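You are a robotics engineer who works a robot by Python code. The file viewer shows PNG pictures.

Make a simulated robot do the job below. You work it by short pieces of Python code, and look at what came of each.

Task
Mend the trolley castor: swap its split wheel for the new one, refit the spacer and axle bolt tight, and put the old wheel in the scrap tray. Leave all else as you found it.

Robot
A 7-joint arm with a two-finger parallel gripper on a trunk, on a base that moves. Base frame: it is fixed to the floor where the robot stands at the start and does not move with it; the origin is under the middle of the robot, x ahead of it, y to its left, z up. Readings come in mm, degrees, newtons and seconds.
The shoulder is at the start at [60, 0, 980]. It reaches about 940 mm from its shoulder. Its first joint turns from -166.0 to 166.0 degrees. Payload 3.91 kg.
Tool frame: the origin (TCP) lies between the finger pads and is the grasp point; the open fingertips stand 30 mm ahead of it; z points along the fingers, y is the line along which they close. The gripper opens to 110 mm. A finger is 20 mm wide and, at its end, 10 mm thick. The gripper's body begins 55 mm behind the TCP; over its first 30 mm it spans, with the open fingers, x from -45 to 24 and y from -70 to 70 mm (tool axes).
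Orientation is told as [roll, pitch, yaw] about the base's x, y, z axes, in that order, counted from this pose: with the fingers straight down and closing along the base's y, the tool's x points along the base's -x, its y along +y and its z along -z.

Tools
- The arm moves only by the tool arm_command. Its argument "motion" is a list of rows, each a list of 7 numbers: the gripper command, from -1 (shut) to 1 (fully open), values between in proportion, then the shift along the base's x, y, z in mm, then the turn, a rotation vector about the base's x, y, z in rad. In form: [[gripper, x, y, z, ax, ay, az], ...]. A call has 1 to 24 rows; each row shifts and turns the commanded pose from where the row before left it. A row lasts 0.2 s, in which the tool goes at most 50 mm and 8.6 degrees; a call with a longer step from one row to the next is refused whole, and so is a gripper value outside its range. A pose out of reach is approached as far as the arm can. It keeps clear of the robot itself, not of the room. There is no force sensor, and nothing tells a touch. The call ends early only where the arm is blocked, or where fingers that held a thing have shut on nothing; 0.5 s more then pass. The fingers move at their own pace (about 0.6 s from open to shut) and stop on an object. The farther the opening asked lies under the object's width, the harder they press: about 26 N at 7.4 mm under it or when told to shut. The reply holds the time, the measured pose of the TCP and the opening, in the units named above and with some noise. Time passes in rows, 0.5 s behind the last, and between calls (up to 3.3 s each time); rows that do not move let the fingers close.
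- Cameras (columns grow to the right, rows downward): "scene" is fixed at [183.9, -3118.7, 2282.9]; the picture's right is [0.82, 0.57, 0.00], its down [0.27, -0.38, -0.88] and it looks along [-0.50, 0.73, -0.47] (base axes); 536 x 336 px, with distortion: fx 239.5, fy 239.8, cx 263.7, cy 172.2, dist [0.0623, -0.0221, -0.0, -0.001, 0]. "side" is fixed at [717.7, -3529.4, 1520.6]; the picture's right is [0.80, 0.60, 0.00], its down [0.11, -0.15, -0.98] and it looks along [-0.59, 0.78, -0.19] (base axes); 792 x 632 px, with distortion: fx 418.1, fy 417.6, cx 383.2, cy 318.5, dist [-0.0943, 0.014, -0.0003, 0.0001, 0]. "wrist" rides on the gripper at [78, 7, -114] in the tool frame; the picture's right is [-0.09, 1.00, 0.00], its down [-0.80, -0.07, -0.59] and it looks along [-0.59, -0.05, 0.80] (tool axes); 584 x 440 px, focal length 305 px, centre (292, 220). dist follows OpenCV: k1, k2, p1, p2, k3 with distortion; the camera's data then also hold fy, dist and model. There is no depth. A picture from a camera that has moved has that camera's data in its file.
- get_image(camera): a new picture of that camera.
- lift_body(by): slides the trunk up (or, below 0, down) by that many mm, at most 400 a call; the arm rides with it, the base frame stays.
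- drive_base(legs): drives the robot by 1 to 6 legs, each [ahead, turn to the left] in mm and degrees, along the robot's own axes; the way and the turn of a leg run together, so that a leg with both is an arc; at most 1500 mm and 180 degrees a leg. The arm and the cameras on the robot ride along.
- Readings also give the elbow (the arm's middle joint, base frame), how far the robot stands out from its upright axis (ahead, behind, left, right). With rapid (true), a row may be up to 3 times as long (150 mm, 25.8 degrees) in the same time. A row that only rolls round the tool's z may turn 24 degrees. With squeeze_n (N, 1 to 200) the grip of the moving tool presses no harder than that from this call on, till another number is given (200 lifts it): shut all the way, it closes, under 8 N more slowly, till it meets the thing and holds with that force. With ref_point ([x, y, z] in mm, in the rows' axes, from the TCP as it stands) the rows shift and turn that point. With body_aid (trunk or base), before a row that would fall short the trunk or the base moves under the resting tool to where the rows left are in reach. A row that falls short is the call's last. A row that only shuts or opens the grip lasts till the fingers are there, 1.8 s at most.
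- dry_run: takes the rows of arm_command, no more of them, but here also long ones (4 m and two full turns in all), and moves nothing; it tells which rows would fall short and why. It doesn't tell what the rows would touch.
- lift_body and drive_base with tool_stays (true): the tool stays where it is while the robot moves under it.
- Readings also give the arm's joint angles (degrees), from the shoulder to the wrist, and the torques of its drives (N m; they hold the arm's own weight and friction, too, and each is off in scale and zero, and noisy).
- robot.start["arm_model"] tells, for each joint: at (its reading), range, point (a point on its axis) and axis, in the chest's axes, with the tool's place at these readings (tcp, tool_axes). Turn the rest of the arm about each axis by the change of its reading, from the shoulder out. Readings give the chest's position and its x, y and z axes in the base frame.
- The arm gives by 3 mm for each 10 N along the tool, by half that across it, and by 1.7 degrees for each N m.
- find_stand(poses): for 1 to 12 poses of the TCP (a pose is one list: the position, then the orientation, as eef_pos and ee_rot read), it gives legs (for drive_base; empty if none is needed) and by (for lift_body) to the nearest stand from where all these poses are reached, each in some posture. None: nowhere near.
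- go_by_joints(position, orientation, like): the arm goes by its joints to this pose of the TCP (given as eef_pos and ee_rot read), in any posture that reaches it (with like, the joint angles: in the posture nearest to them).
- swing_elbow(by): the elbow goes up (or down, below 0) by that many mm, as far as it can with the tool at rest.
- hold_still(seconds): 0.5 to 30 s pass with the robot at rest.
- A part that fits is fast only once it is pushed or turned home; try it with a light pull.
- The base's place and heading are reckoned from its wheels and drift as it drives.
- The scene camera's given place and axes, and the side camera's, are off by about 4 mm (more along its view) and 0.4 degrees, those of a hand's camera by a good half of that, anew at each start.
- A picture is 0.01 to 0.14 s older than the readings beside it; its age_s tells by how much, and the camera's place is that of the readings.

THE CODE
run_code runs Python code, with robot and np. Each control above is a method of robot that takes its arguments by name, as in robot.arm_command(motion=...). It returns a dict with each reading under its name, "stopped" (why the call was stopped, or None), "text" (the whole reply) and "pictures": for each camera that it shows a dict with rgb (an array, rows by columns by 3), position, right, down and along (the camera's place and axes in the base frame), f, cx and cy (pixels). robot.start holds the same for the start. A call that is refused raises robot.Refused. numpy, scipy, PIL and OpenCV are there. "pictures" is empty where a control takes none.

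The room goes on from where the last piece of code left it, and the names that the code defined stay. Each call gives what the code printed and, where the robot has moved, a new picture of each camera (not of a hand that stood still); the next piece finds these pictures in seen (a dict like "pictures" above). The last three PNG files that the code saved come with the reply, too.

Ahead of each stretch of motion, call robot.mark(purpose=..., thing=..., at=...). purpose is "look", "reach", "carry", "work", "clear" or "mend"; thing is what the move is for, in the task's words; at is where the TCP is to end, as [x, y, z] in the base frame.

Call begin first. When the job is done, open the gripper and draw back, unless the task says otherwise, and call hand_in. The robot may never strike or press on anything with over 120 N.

Request:
begin()

```text
The code runs in /workdir/runs/start0.
clock: 0.0
eef_pos: [334.7, -239.8, 1065.2]
ee_rot: [0.0, -0.1, 0.0]
grip_width: 109.9
joint angles: [41.9, -2.0, 0.8, 113.1, 0.0, 68.9, -41.1]
joint torques: [-0.81, -8.25, 0.53, -8.45, -0.06, 0.08, -0.03]
elbow: [79.7, -14.6, 1361.0]
trunk travel left (down, up): [-425.0, 185.0]
robot x, y, heading: [-1.8, 1.4, 0.1]
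stands out: [390.0, 250.0, 258.0, 310.0]
chest position: [-0.5, -0.3, 980.2]
chest axes: [[1.0, 0.0, 0.0], [0.0, 1.0, 0.0], [0.0, 0.0, 1.0]]
at 0 s; pictures: scene, wrist, side
```

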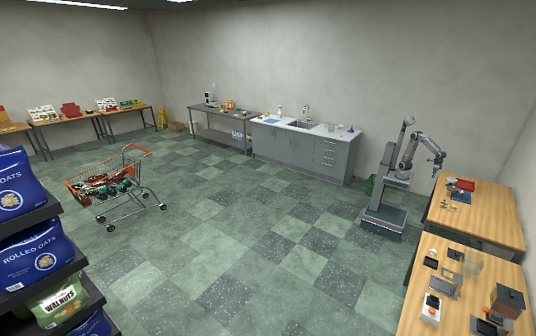

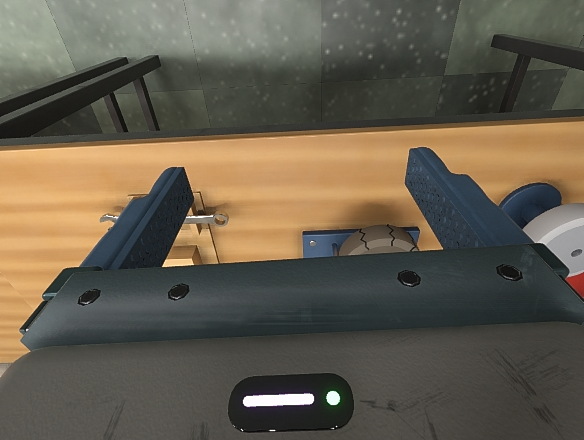

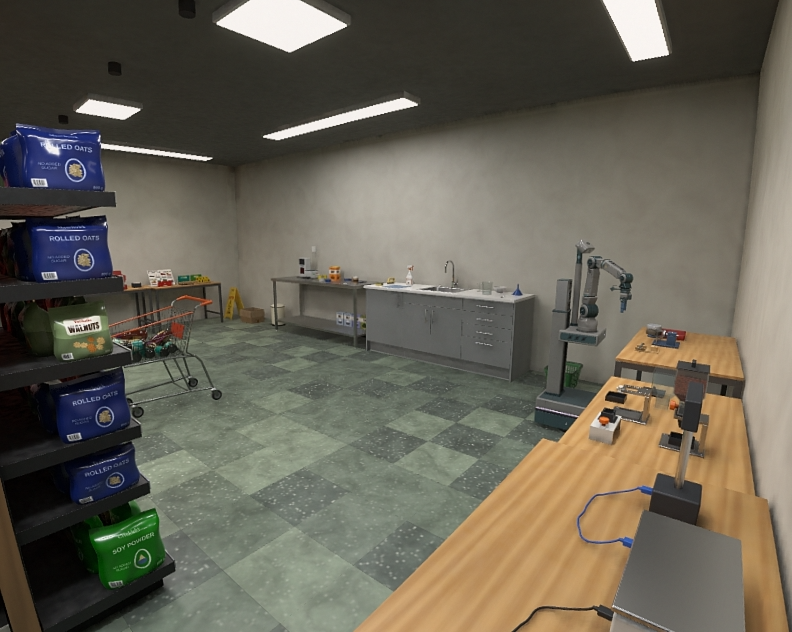

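```python
from PIL import Image
import cv2, json
s=robot.start
for k,v in s.items():
    if k!='pictures': print(k, v)
for k,p in s['pictures'].items():
    print(k,{a:b for a,b in p.items() if a!='rgb'})
def crop(p,box,z,name):
    im=Image.fromarray(p['rgb'] if isinstance(p,dict) else p).crop(box)
    im=im.resize((int(im.width*z),int(im.height*z)),Image.BICUBIC); im.save(name)
crop(s['pictures']['scene'],(400,140,536,260),7,'a.png')
crop(s['pictures']['side'],(600,290,760,400),6,'b.png')
crop(s['pictures']['wrist'],(0,0,584,440),2,'c.png')
```

```text
stopped None
text clock: 0.0
eef_pos: [334.7, -239.8, 1065.2]
ee_rot: [0.0, -0.1, 0.0]
grip_width: 109.9
joint angles: [41.9, -2.0, 0.8, 113.1, 0.0, 68.9, -41.1]
joint torques: [-0.81, -8.25, 0.53, -8.45, -0.06, 0.08, -0.03]
elbow: [79.7, -14.6, 1361.0]
trunk travel left (down, up): [-425.0, 185.0]
robot x, y, heading: [-1.8, 1.4, 0.1]
stands out: [390.0, 250.0, 258.0, 310.0]
chest position: [-0.5, -0.3, 980.2]
chest axes: [[1.0, 0.0, 0.0], [0.0, 1.0, 0.0], [0.0, 0.0, 1.0]]
clock 0.0
eef_pos [334.7, -239.8, 1065.2]
ee_rot [0.0, -0.1, 0.0]
grip_width 109.9
joint angles [41.9, -2.0, 0.8, 113.1, 0.0, 68.9, -41.1]
joint torques [-0.81, -8.25, 0.53, -8.45, -0.06, 0.08, -0.03]
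elbow [79.7, -14.6, 1361.0]
trunk travel left (down, up) [-425.0, 185.0]
robot x, y, heading [-1.8, 1.4, 0.1]
stands out [390.0, 250.0, 258.0, 310.0]
chest position [-0.5, -0.3, 980.2]
chest axes [[1.0, 0.0, 0.0], [0.0, 1.0, 0.0], [0.0, 0.0, 1.0]]
arm_model {'at': [41.85, -2.0, 0.78, 113.08, 0.02, 68.92, -41.08], 'range': [[-164.0, 164.0], [-84.0, 118.0], [-147.0, 147.0], [2.0, 147.0], [-164.0, 164.0], [-115.0, 115.0], [-172.0, 172.0]], 'point': [[60.0, 0.0, -159.9], [60.0, 0.0, 0.1], [57.0, 2.6, 114.0], [78.6, -16.0, 381.1], [167.6, -93.6, 376.1], [335.0, -239.5, 290.5], [335.0, -239.5, 220.5]], 'axis': [[0.0, 0.0, -1.0], [0.6672, 0.7448, 0.0], [-0.026, 0.0232, 0.9994], [0.6571, 0.7538, -0.0005], [0.7032, -0.6132, -0.3598], [0.6572, 0.7537, -0.0001], [-0.0002, 0.0, -1.0]], 'slides': [False, False, False, False, False, False, False], 'tcp': [335.0, -239.5, 85.5], 'tool_axes': [[-1.0, 0.0001, 0.0002], [0.0001, 1.0, 0.0], [-0.0002, 0.0, -1.0]]}
scene {'position': array([  183.9, -3118.7,  2282.9]), 'right': array([0.8222, 0.5692, 0.    ]), 'down': array([ 0.2651, -0.3829, -0.8849]), 'along': array([-0.5037,  0.7276, -0.4657]), 'f': 239.5, 'cx': 263.7, 'cy': 172.2, 'fy': 239.8, 'dist': array([ 0.0623, -0.0221, -0.    , -0.001 ,  0.    ]), 'model': 'radial', 'age_s': 0.032}
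wrist {'position': array([ 257.8, -233.2, 1180.9]), 'right': array([ 8.830e-02,  9.961e-01, -1.000e-04]), 'down': array([ 0.8012, -0.071 ,  0.5941]), 'along': array([ 0.5918, -0.0526, -0.8043]), 'f': 304.8, 'cx': 292.0, 'cy': 220.0, 'age_s': 0.018}
side {'position': array([  717.7, -3529.4,  1520.6]), 'right': array([0.7968, 0.6043, 0.    ]), 'down': array([ 0.1124, -0.1482, -0.9825]), 'along': array([-0.5937,  0.7829, -0.186 ]), 'f': 418.1, 'cx': 383.2, 'cy': 318.5, 'fy': 417.6, 'dist': array([-0.0943,  0.014 , -0.0003,  0.0001,  0.    ]), 'model': 'radial', 'age_s': 0.028}
at 0 s; pictures: a.png, b.png, c.png
```

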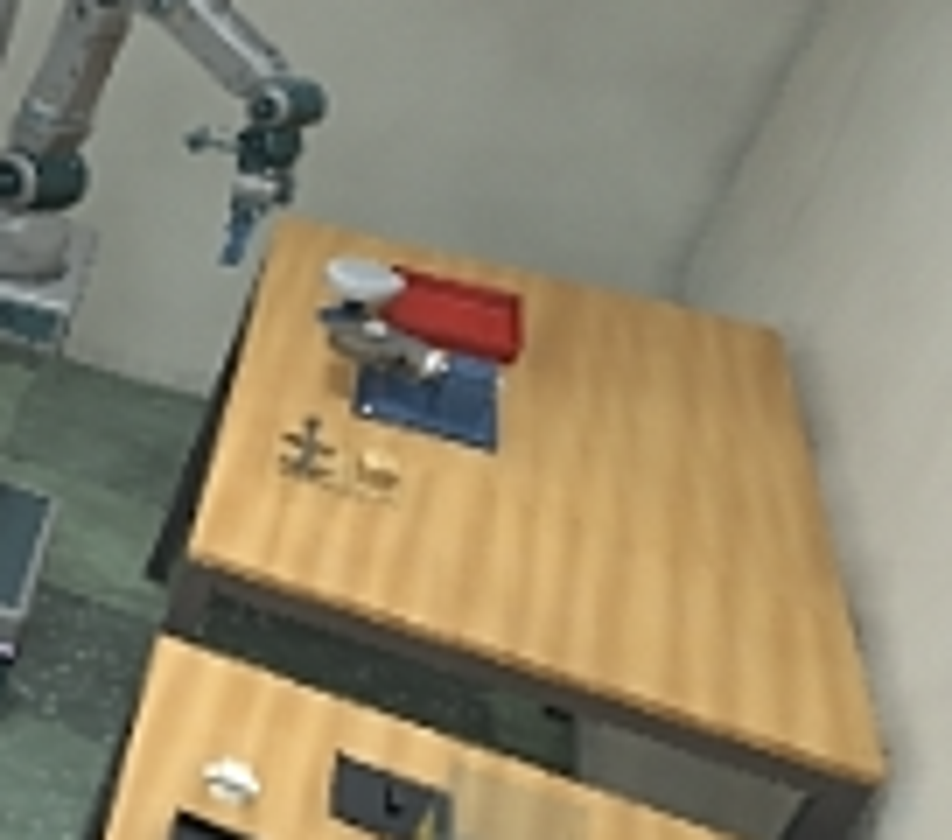

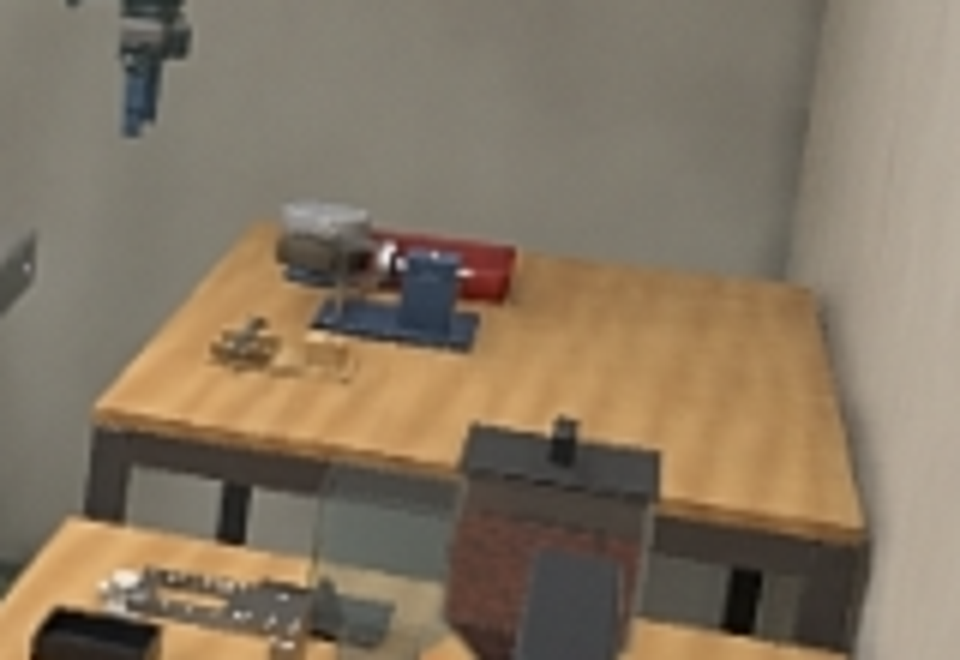

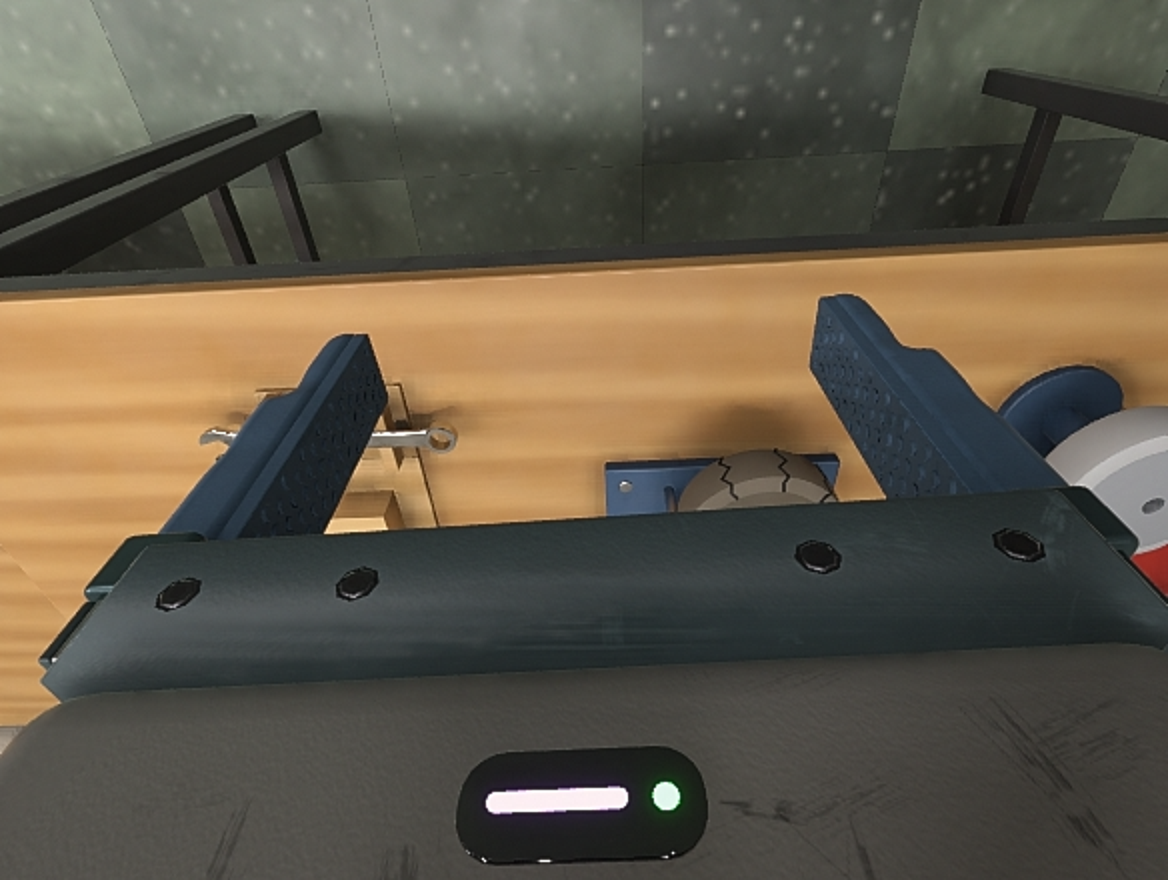

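```python
from scipy.spatial.transform import Rotation as Rot
def ray(p,u,v):
    f=p['f']; fy=p.get('fy',f)
    K=np.array([[f,0,p['cx']],[0,fy,p['cy']],[0,0,1.]])
    d=np.array(p.get('dist',np.zeros(5)),float)
    x,y=cv2.undistortPoints(np.array([[[u,v]]],float),K,d)[0,0]
    r=x*np.array(p['right'])+y*np.array(p['down'])+np.array(p['along'])
    return np.array(p['position'],float), r/np.linalg.norm(r)
def proj(p,X):
    X=np.atleast_2d(np.array(X,float))-np.array(p['position'])
    c=np.stack([X@p['right'],X@p['down'],X@p['along']],1)
    f=p['f']; fy=p.get('fy',f)
    K=np.array([[f,0,p['cx']],[0,fy,p['cy']],[0,0,1.]])
    uv,_=cv2.projectPoints(c,np.zeros(3),np.zeros(3),K,np.array(p.get('dist',np.zeros(5)),float))
    return uv[:,0]
def onz(p,u,v,z):
    o,r=ray(p,u,v); return o+r*(z-o[2])/r[2]
def tri(obs):
    A=np.zeros((3,3));b=np.zeros(3)
    for p,u,v in obs:
        o,r=ray(p,u,v);M=np.eye(3)-np.outer(r,r);A+=M;b+=M@o
    X=np.linalg.solve(A,b)
    return X,[ (proj(p,X)[0]-[u,v]).round(1) for p,u,v in obs]
np.set_printoptions(precision=1,suppress=True)
P0=s['pictures']; sc,sd,w0=P0['scene'],P0['side'],P0['wrist']
# blue plate near/right corner
print(tri([(sc,400+353/7,140+413/7),(sd,600+311/6,290+327/6),(w0,303,231)]))
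print('newwheel',tri([(sc,400+365/7,140+274/7),(sd,600+325/6,290+208/6),(w0,576,252)]))
print('table corner',tri([(sc,400+188/7,140+552/7),(sd,600+94/6,290+408/6)]))
for z in (700,720,740,760,780):
    print(z,onz(w0,303,231,z),onz(w0,419,228,z),onz(w0,100,142,z),onz(w0,500,123,z), onz(sc,400+188/7,140+552/7,z))
```

```text
(array([ 563. , -237.9,  822.8]), [array([-1.1,  0.8]), array([-0.8, -0.2]), array([3.5, 9.9])])
newwheel (array([552.8, 101.5, 904.8]), [array([-0.8,  0.5]), array([0.1, 0.1]), array([5., 7.])])
table corner (array([ 401.6, -719.1,  810.7]), [array([-0.2,  0. ]), array([ 0.3, -0.1])])
700 [ 641.1 -245.   700. ] [653.9 -13.4 700. ] [ 424.3 -566.1  700. ] [450.   81.3 700. ] [ 419.5 -537.   700. ]
720 [ 625.1 -244.5  720. ] [637.4 -22.5 720. ] [ 417.4 -552.2  720. ] [442.   68.2 720. ] [ 416.5 -569.6  720. ]
740 [ 609.2 -244.   740. ] [620.9 -31.6 740. ] [ 410.5 -538.4  740. ] [434.   55.2 740. ] [ 413.5 -602.2  740. ]
760 [ 593.2 -243.5  760. ] [604.5 -40.8 760. ] [ 403.6 -524.5  760. ] [426.   42.1 760. ] [ 410.6 -634.8  760. ]
780 [ 577.3 -243.   780. ] [588.  -49.9 780. ] [ 396.6 -510.7  780. ] [418.  29. 780.] [ 407.6 -667.4  780. ]
at 0 s; pictures: none, as the robot has not moved
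```

```python
R0=np.diag([-1.,1,-1])
def Rof(rpy): return Rot.from_euler('xyz',rpy,degrees=True).as_matrix()@R0
def rpyof(R): return Rot.from_matrix(R@R0.T).as_euler('xyz',degrees=True)
class S: pass
S.p=np.array(s['eef_pos']); S.R=Rof([0,0,0]); S.g=1.0; S.last=s
LOG=[]
def gw(w): return float(np.clip(w/55.-1,-1,1))
def show(r):
    print('t',r['clock'],'pos',r['eef_pos'],'rot',r['ee_rot'],'w',r['grip_width'],'stop',r['stopped'])
    print('  q',r['joint angles'],'tau',r['joint torques'])
    print('  cmd',S.p.round(1),rpyof(S.R).round(1))
def plan(wps,p=None,R=None,g=None):
    # wps: list of dict(p,rpy or R,w,v,a,n)
    p=S.p.copy() if p is None else np.array(p,float); R=S.R.copy() if R is None else R; g=S.g if g is None else g
    rows=[]
    for w in wps:
        p1=np.array(w.get('p',p),float); R1=Rof(w['rpy']) if 'rpy' in w else w.get('R',R)
        g1=gw(w['w']) if 'w' in w else g
        rv=Rot.from_matrix(R1@R.T).as_rotvec()
        n=w.get('n') or max(1,int(np.ceil(max(np.linalg.norm(p1-p)/w.get('v',40),np.degrees(np.linalg.norm(rv))/w.get('a',8)))))
        for i in range(n):
            rows.append([float(g1)]+[float(x) for x in (p1-p)/n]+[float(x) for x in rv/n])
        p,R,g=p1,R1,g1
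    return rows
def send(rows,quiet=False,**kw):
    r=None
    for i in range(0,len(rows),24):
        ch=rows[i:i+24]
        r=robot.arm_command(motion=ch,**kw)
        for row in ch:
            S.p=S.p+np.array(row[1:4]); S.R=Rot.from_rotvec(row[4:7]).as_matrix()@S.R; S.g=row[0]
        S.last=r; LOG.append(r)
        if r['stopped']:
            print(r['text']); break
    if not quiet: show(r)
    return r
def go(*wps,**kw): return send(plan(wps),**kw)
robot.mark(purpose='look',thing='castor and spanner',at=[560,-240,1065])
r=go(dict(p=[560,-240,1065]))
print(r['pictures'].keys())
w1=robot.get_image(camera='wrist')['pictures']['wrist']
crop(w1,(0,0,584,300),3,'a.png')
```

```text
t 1.7 pos [558.9, -241.4, 1066.3] rot [-0.1, 0.2, 0.0] w 109.9 stop None
  q [29.5, 26.7, 5.9, 75.0, -2.7, 78.6, -23.7] tau [-0.18, -17.14, 1.21, -8.49, 0.04, 0.07, -0.03]
  cmd [ 560. -240. 1065.] [0. 0. 0.]
dict_keys([])
at 2 s; pictures: scene, wrist, side, a.png
```

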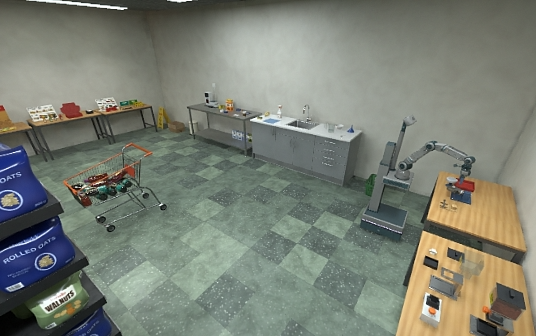

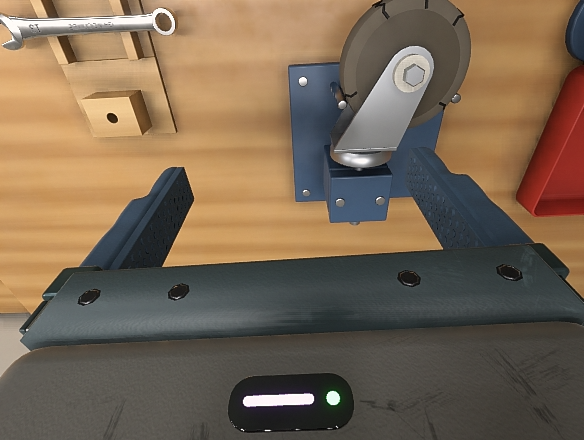

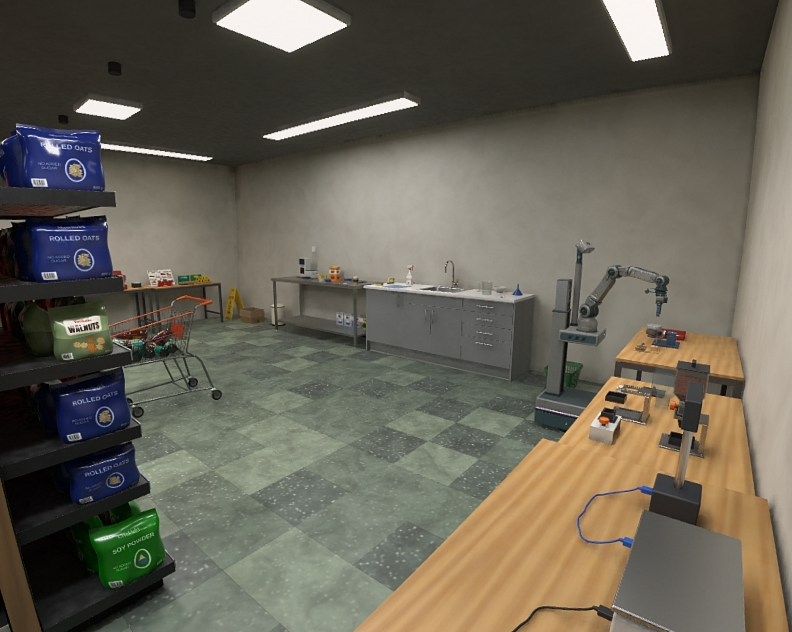

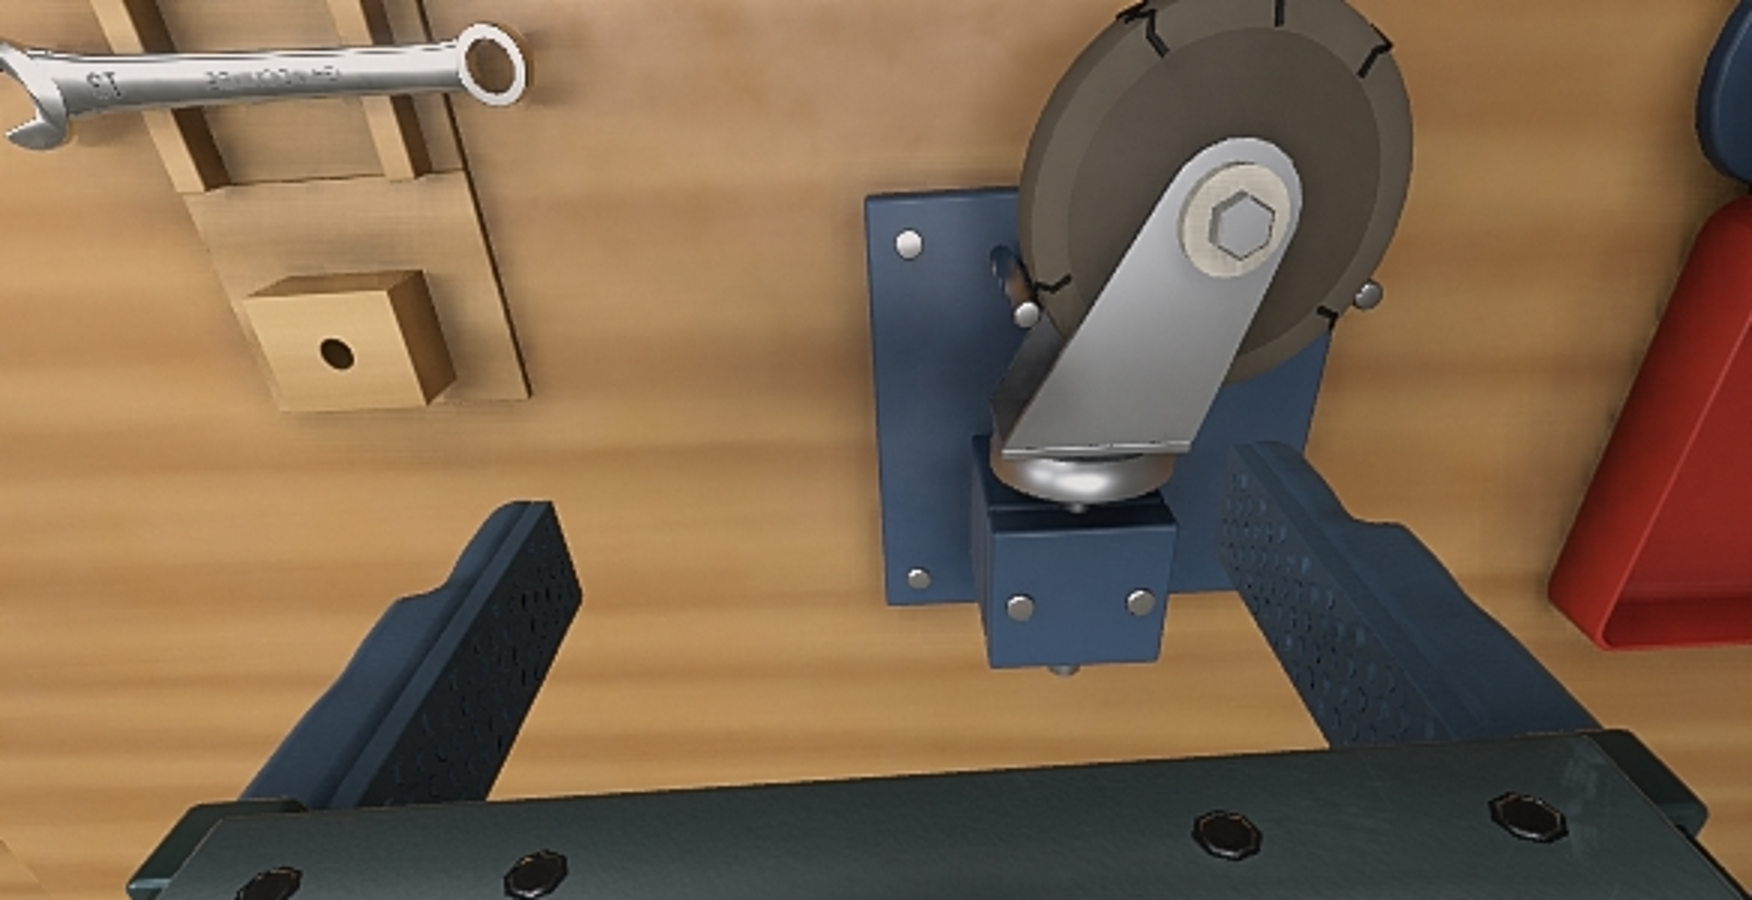

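```python
def avg(cam='wrist',n=6):
    ps=[robot.get_image(camera=cam) for i in range(n)]
    pp=[x['pictures'][cam] for x in ps]
    p=dict(pp[-1]); p['rgb']=np.mean([x['rgb'].astype(float) for x in pp],0).round().astype(np.uint8)
    for k in ('position','right','down','along'): p[k]=np.mean([x[k] for x in pp],0)
    p['sd']=np.std([x['position'] for x in pp],0)
    if 'eef_pos' in ps[0]:
        p['eef']=np.mean([x['eef_pos'] for x in ps],0); p['rot']=np.mean([x['ee_rot'] for x in ps],0)
    return p
x=robot.get_image(camera='wrist'); print(x['text']); print(x.keys())
w1=avg(); print({k:v for k,v in w1.items() if k!='rgb'})
crop(w1,(320,0,480,180),6,'a.png')
crop(w1,(0,0,200,150),6,'b.png')
sd1=avg('side',10); crop(sd1,(625,315,695,360),14,'c.png')
```

```text
taken
dict_keys(['stopped', 'text', 'taken', 'pictures'])
{'position': array([ 481.4, -232.2, 1179. ]), 'right': array([0.1, 1. , 0. ]), 'down': array([ 0.8, -0.1,  0.6]), 'along': array([ 0.6, -0.1, -0.8]), 'f': 304.8, 'cx': 292.0, 'cy': 220.0, 'age_s': 0.02, 'sd': array([0., 0., 0.])}
at 2 s; pictures: a.png, b.png, c.png
```

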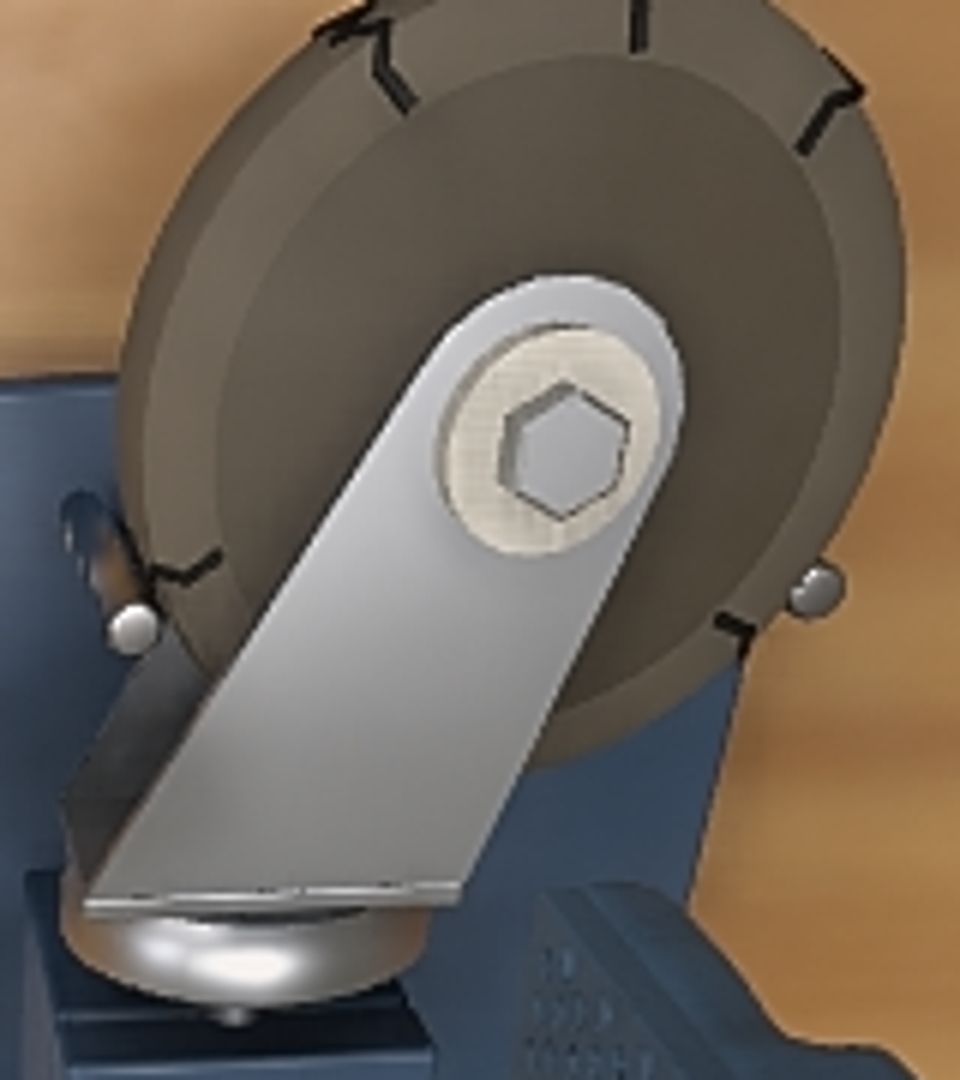

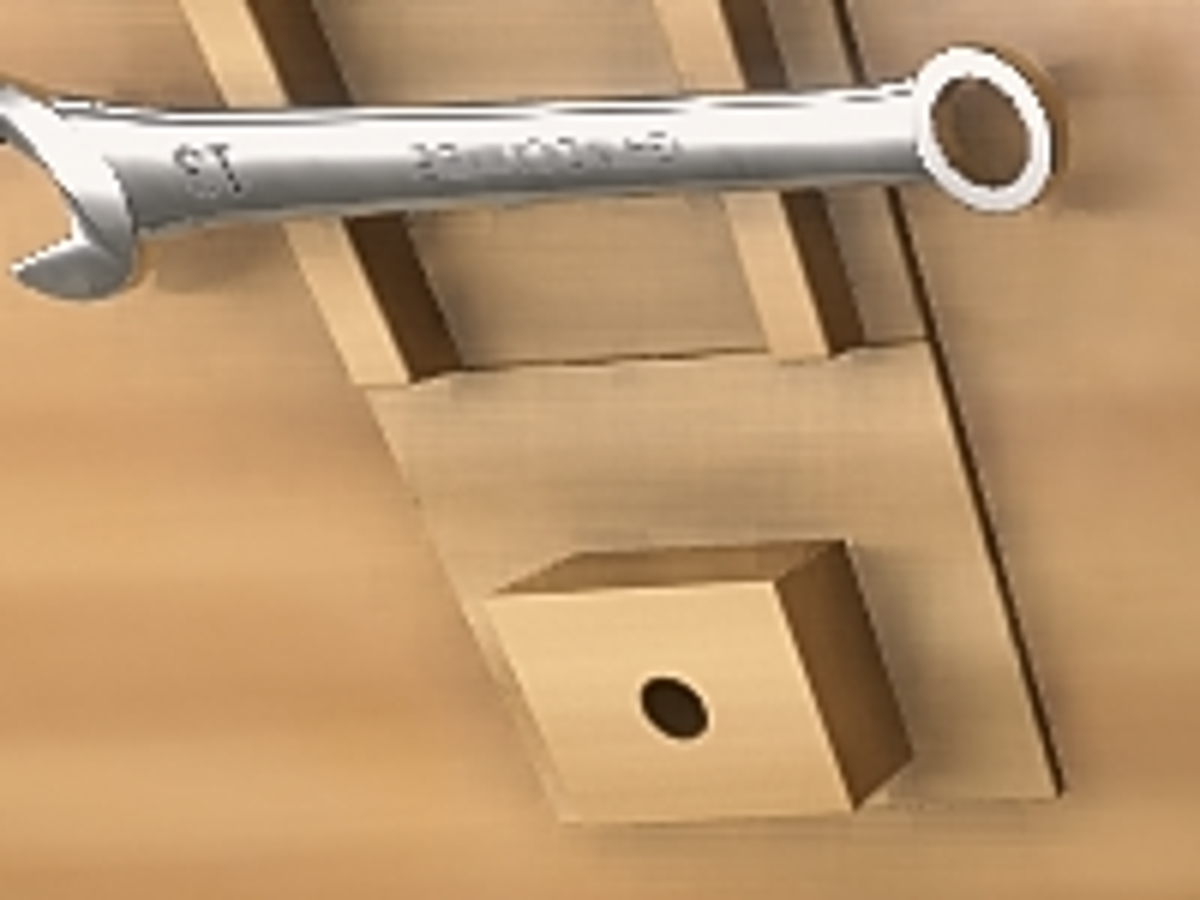

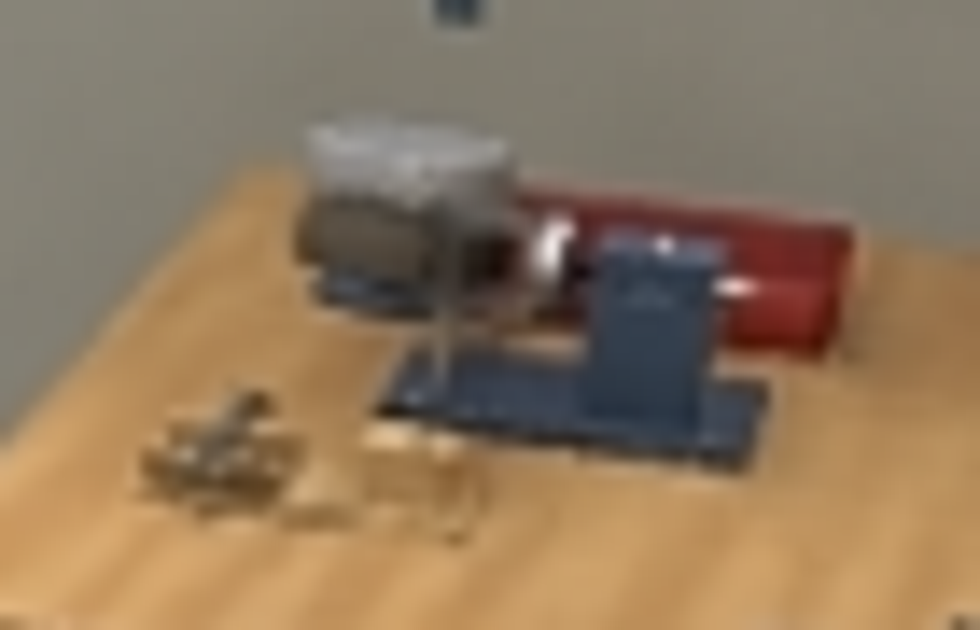

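```python
np.set_printoptions(precision=2,suppress=True)
print(x['taken'])
for p in (w0,seen['wrist'],w1): print(p['position'],p['right'].tolist(),p['down'].tolist(),p['along'].tolist())
def grid(p,box,z,name,pts=None,step=10,lines=None):
    from PIL import ImageDraw
    im=Image.fromarray(p['rgb']).crop(box); im=im.resize((int(im.width*z),int(im.height*z)),Image.BICUBIC)
    d=ImageDraw.Draw(im)
    for u in range((box[0]//step+1)*step,box[2],step):
        X=(u-box[0])*z; d.line([X,0,X,8],fill=(255,255,0)); d.text((X+2,8),str(u),fill=(255,255,0))
    for v in range((box[1]//step+1)*step,box[3],step):
        Y=(v-box[1])*z; d.line([0,Y,8,Y],fill=(255,255,0)); d.text((10,Y-4),str(v),fill=(255,255,0))
    if pts is not None:
        for u,v in pts:
            X=(u-box[0])*z;Y=(v-box[1])*z; d.ellipse([X-1.5,Y-1.5,X+1.5,Y+1.5],fill=(255,0,0))
    if lines is not None:
        for L in lines:
            d.line([((u-box[0])*z,(v-box[1])*z) for u,v in L],fill=(0,255,0))
    im.save(name)
crop(w0,(290,210,430,270),9,'a.png')
crop(w0,(90,180,240,275),8,'b.png')
crop(w0,(490,170,584,300),8,'c.png')
```

```text
[ 257.8 -233.2 1180.9] [0.0883, 0.9961, -0.0001] [0.8012, -0.071, 0.5941] [0.5918, -0.0526, -0.8043]
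[ 481.4 -232.2 1179. ] [0.0892, 0.996, 0.0011] [0.8022, -0.0725, 0.5926] [0.5903, -0.052, -0.8054]
[ 481.4 -232.2 1179. ] [0.0892, 0.9960000000000001, 0.0011] [0.8022, -0.0725, 0.5926] [0.5903, -0.052, -0.8054]
at 2 s; pictures: a.png, b.png, c.png
```

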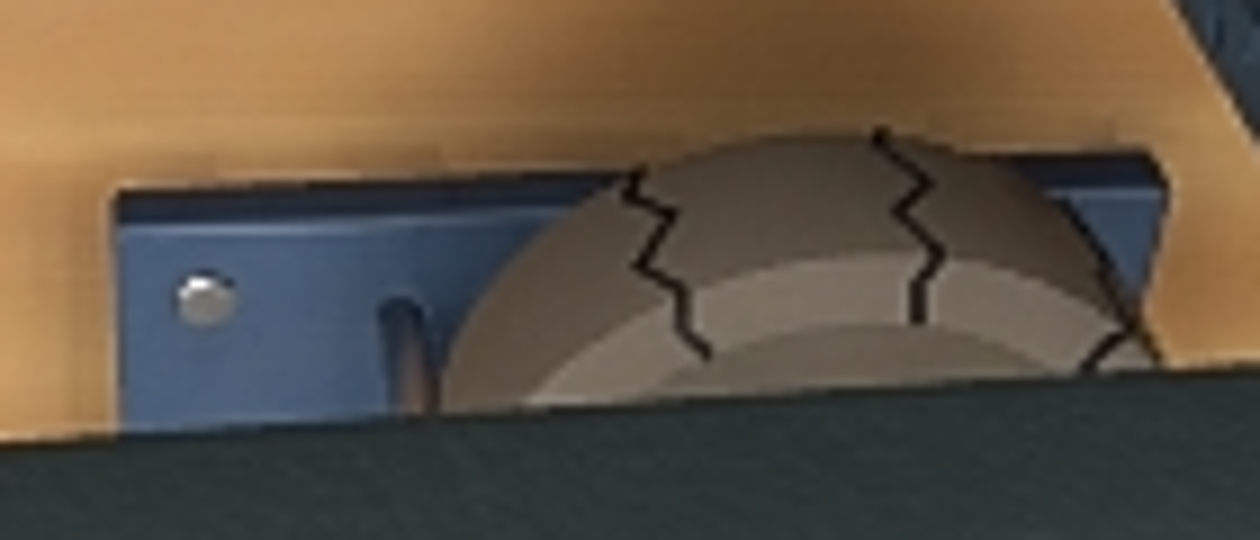

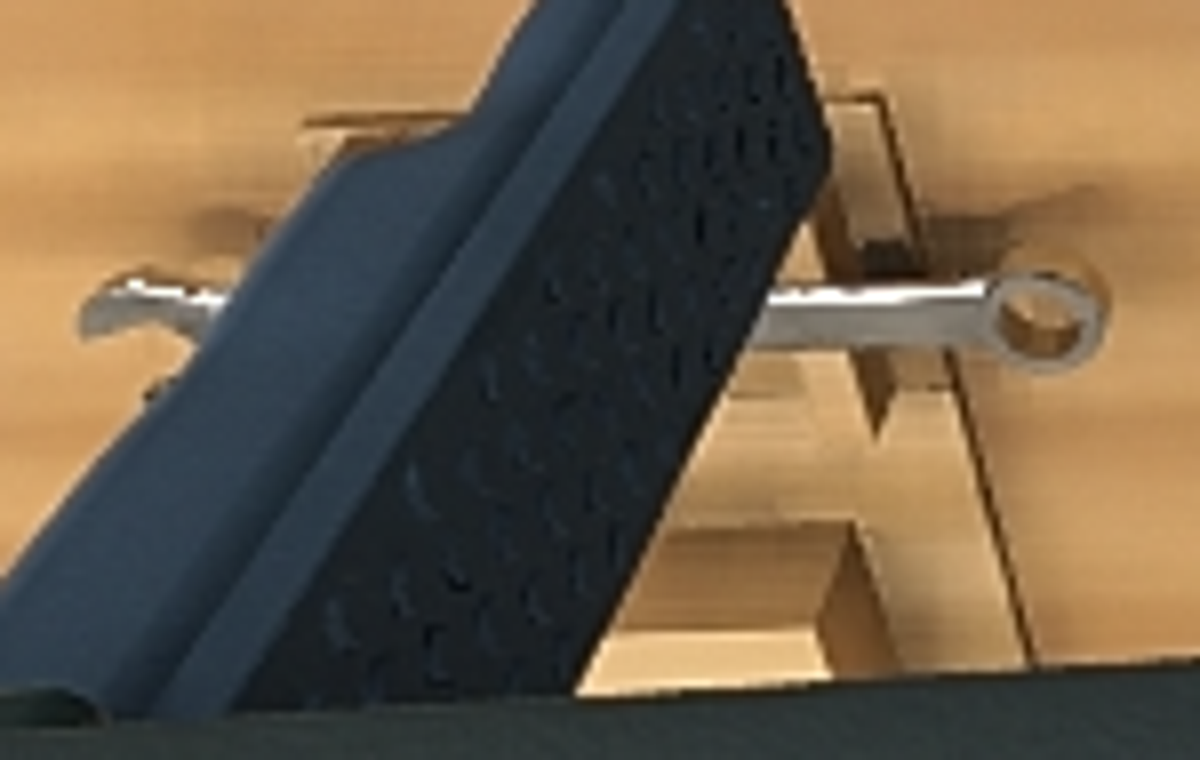

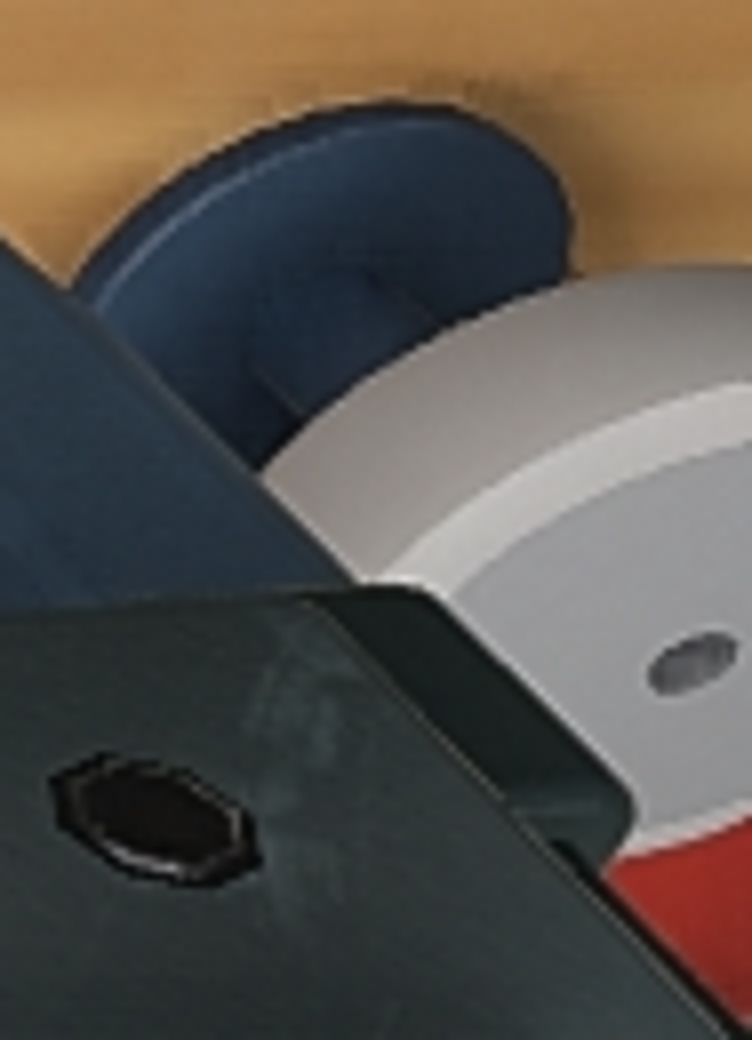

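```python
def c(box,z,x,y): return (box[0]+x/z,box[1]+y/z)
A0=lambda x,y:(w0,*c((290,210),9,x,y)); B0=lambda x,y:(w0,*c((90,180),8,x,y))
A1=lambda x,y:(w1,*c((320,0),6,x,y)); B1=lambda x,y:(w1,*c((0,0),6,x,y)); F1=lambda x,y:(w1,x/3,y/3)
print('plate screw',tri([A0(205,301),F1(908,244)]))
print('plate corner top',tri([A0(117,232),F1(866,200)]))
print('crack1 end',tri([A0(709,357),A1(412,110)]))
print('crack2 end',tri([A0(917,323),A1(638,52)]))
print('ring top',tri([B0(1047,328),B1(981,130)]))
print('block top corner',tri([B0(814,626),B1(773,582)]))
print('block bottom corner',tri([B0(852,521),B1(846,541)]))
print('board edge',tri([B0(953,388),B1(925,338)]))
print('rail end top',tri([B0(877,440),B1(832,360)]))
```

```text
plate screw (array([ 553.22, -228.01,  841.07]), [array([ 0.5, -0. ]), array([-0.8,  0.1])])
plate corner top (array([ 538.52, -241.24,  839.7 ]), [array([ 0.6, -0. ]), array([-0.9,  0.1])])
crack1 end (array([ 500.43, -165.36,  919.37]), [array([0.7, 0.1]), array([-1.1,  0.1])])
crack2 end (array([ 497.06, -139.52,  919.26]), [array([0.6, 0.1]), array([-1. ,  0.1])])
ring top (array([ 489.72, -347.89,  856.41]), [array([ 0.5, -0.1]), array([-0.8,  0.1])])
block top corner (array([ 548.07, -402.54,  861.06]), [array([ 0.7, -0.3]), array([-1.2,  0.2])])
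block bottom corner (array([ 548.6 , -402.78,  831.7 ]), [array([ 1. , -0.3]), array([-1.5,  0.3])])
board edge (array([ 518.12, -375.87,  833.06]), [array([ 0.6, -0.2]), array([-1. ,  0.1])])
rail end top (array([ 518.48, -386.69,  846.26]), [array([ 0.7, -0.2]), array([-1.1,  0.1])])
at 2 s; pictures: none, as the robot has not moved
```

```python
def circfit(P):
    P=np.array(P)[:,:2]; A=np.c_[2*P,np.ones(len(P))]; b=(P**2).sum(1); q=np.linalg.lstsq(A,b,rcond=None)[0]
    r=np.sqrt(q[2]+q[0]**2+q[1]**2); return q[:2],r,np.std(np.linalg.norm(P-q[:2],axis=1))
print('wheel inner',circfit([onz(*A1(x,y),919.3) for x,y in [(215,450),(300,210),(590,54),(800,155),(841,300),(730,600),(600,690)]]))
print('wheel outer top',circfit([onz(*A1(x,y),919.3) for x,y in [(143,450),(250,175),(905,280),(850,500),(740,665),(560,765)]]))
for z in (926,930,934):
    print('spacer',z,circfit([onz(*A1(x,y),z) for x,y in [(447,460),(480,370),(570,327),(640,350),(662,410),(620,515),(530,557),(470,525)]]))
for z in (932,936,940):
    H=[onz(*A1(x,y),z) for x,y in [(575,390),(626,421),(618,486),(563,517),(514,487),(522,424)]]
    print('hex',z,circfit(H)); 
H=np.array(H); print(np.degrees(np.arctan2(*(H-H.mean(0))[:,[1,0]].T)))
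print('pins',onz(*A1(132,628),919),onz(*A1(818,590),919))
print('fork',onz(*A1(85,905),925),onz(*A1(460,890),925))
print('plate',[onz(*F1(x,y),840) for x,y in [(866,200),(886,604),(1225,590)]], onz(*A0(1168,190),840))
print('block',[onz(*B1(x,y),861) for x,y in [(773,582),(487,596),(567,822),(853,810),(675,709)]])
print('spanner',[onz(*B1(x,y),853) for x,y in [(981,130),(912,92),(912,180),(130,105),(140,232),(10,270),(500,100),(500,203)]])
print('new wheel hole',onz(w0,490+692/8,170+664/8,919))
print('tray',[onz(*F1(x,y),z) for x,y,z in [(1550,595,830),(1605,648,865),(1700,225,830)]])
rs=[robot.hold_still(seconds=0.5) for i in range(4)]
for r in rs: print(r['clock'],r['eef_pos'],r['ee_rot'],r['joint angles'],r['joint torques'],r['chest position'])
print(robot.get_image(camera='wrist')['pictures']['wrist']['position'])
```

```text
wheel inner (array([ 535.92, -147.09]), np.float64(39.595909184204196), np.float64(0.35697426773242824))
wheel outer top (array([ 536.75, -147.87]), np.float64(47.71111545451518), np.float64(0.5158634931415383))
spacer 926 (array([ 537.41, -144.9 ]), np.float64(13.430984982093804), np.float64(0.28134461889568424))
spacer 930 (array([ 536.52, -146.28]), np.float64(13.218637393440938), np.float64(0.2768964826287072))
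spacer 934 (array([ 535.64, -147.66]), np.float64(13.006289804791429), np.float64(0.27244834636165055))
hex 932 (array([ 537.59, -144.73]), np.float64(7.399882216916676), np.float64(0.23331050598470873))
hex 936 (array([ 536.68, -146.14]), np.float64(7.280046067629627), np.float64(0.2295321981955001))
hex 940 (array([ 535.77, -147.56]), np.float64(7.160209918378241), np.float64(0.22575389040624566))
[-176.67  117.28   57.4     1.95  -63.67 -122.65]
pins [ 557.52 -197.14  919.  ] [ 560.84 -103.88  919.  ]
fork [ 595.09 -204.57  925.  ] [ 597.68 -149.61  925.  ]
plate [array([ 538.47, -240.32,  840.  ]), array([ 699.76, -246.97,  840.  ]), array([705.82, -99.17, 840.  ])] [544.4  -75.36 840.  ]
block [array([ 547.98, -401.35,  861.  ]), array([ 545.88, -449.82,  861.  ]), array([ 584.63, -454.93,  861.  ]), array([ 587.07, -402.92,  861.  ]), array([ 566.84, -426.77,  861.  ])]
spanner [array([ 489.8 , -348.41,  853.  ]), array([ 484.29, -356.99,  853.  ]), array([ 495.07, -360.98,  853.  ]), array([ 475.49, -473.21,  853.  ]), array([ 491.08, -481.65,  853.  ]), array([ 494.12, -504.87,  853.  ]), array([ 479.79, -418.2 ,  853.  ]), array([ 492.36, -424.65,  853.  ])]
new wheel hole [527.09  74.49 919.  ]
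tray [array([728.31,  51.09, 830.  ]), array([733.  ,  55.01, 865.  ]), array([574.26,  50.52, 830.  ])]
2.2 [558.3, -240.6, 1065.4] [0.0, 0.0, 0.0] [29.5, 26.6, 5.9, 75.2, -2.7, 78.3, -23.7] [-0.4, -17.42, 1.41, -8.45, -0.08, 0.03, -0.06] [-0.4, -0.3, 980.2]
2.7 [558.2, -240.7, 1065.4] [0.0, 0.0, 0.0] [29.5, 26.6, 5.9, 75.2, -2.7, 78.3, -23.7] [-0.83, -17.27, 0.82, -8.73, -0.09, 0.14, -0.01] [-0.4, -0.3, 980.2]
3.2 [558.2, -240.7, 1065.4] [0.0, 0.0, 0.0] [29.5, 26.6, 5.9, 75.2, -2.7, 78.3, -23.7] [-0.83, -17.28, 0.67, -8.62, -0.04, 0.11, -0.01] [-0.4, -0.3, 980.2]
3.7 [558.2, -240.7, 1065.4] [0.0, 0.0, 0.0] [29.5, 26.6, 5.9, 75.2, -2.7, 78.3, -23.7] [-1.02, -16.95, 1.14, -8.62, -0.06, 0.12, -0.01] [-0.4, -0.3, 980.2]
[ 483.  -233.  1179.7]
at 4 s; pictures: scene, wrist, side
```

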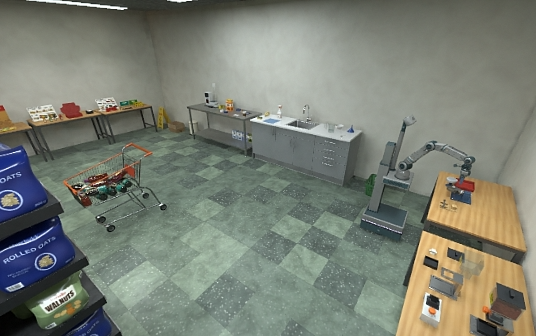

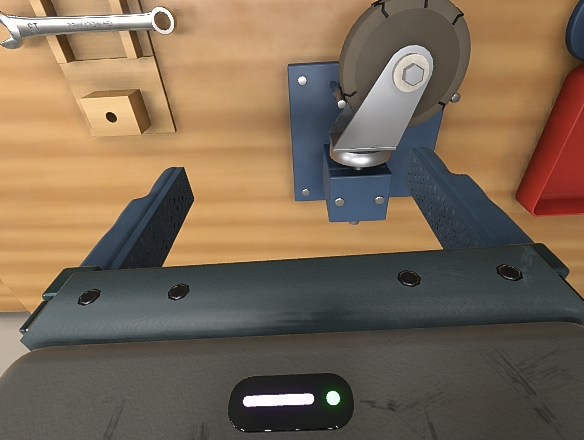

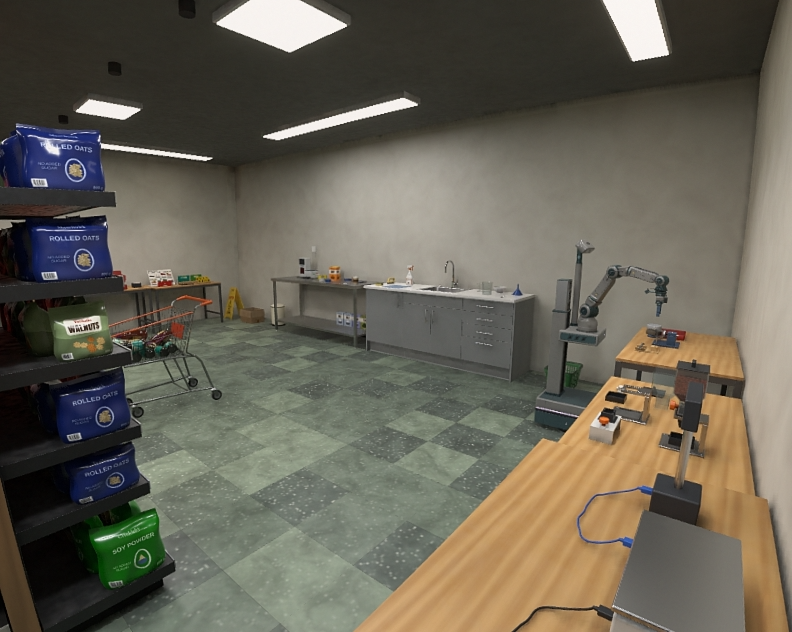

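```python
V={}
def snap(name,settle=True,n=4):
    r=robot.hold_still(seconds=0.5) if settle else S.last
    S.last=r
    p=avg('wrist',n); p['eef']=np.array(r['eef_pos']); p['rot']=np.array(r['ee_rot']); p['w']=r['grip_width']; p['q']=r['joint angles']
    V[name]=p; 
    if settle: show(r)
    return p
w0['eef']=np.array(s['eef_pos']); w0['rot']=np.array(s['ee_rot']); V['w0']=w0
S.last=rs[-1]; w1b=snap('w1',settle=False)
robot.mark(purpose='reach',thing='spanner',at=[487,-416,867])
r=go(dict(p=[487,-412,925],rpy=[0,0,-92.3],w=40))
w2=snap('w2')
print(w2['position'])
crop(w2,(0,0,584,300),3,'a.png')
```

```text
t 6.7 pos [485.9, -411.4, 925.9] rot [-0.1, 0.3, -92.4] w 39.9 stop None
  q [34.3, 39.0, -15.5, 78.8, 11.0, 63.8, 40.9] tau [-0.94, -20.33, -1.05, -8.06, -0.14, 0.0, -0.09]
  cmd [ 487. -412.  925.] [  0.    0.  -92.3]
t 7.2 pos [486.2, -411.0, 926.2] rot [0.0, 0.2, -92.3] w 39.9 stop None
  q [34.3, 39.0, -15.5, 78.8, 11.0, 63.8, 40.8] tau [-0.62, -19.96, -0.77, -8.05, -0.07, 0.07, 0.04]
  cmd [ 487. -412.  925.] [  0.    0.  -92.3]
[ 496.9 -334.7 1041. ]
at 7 s; pictures: scene, wrist, side, a.png
```

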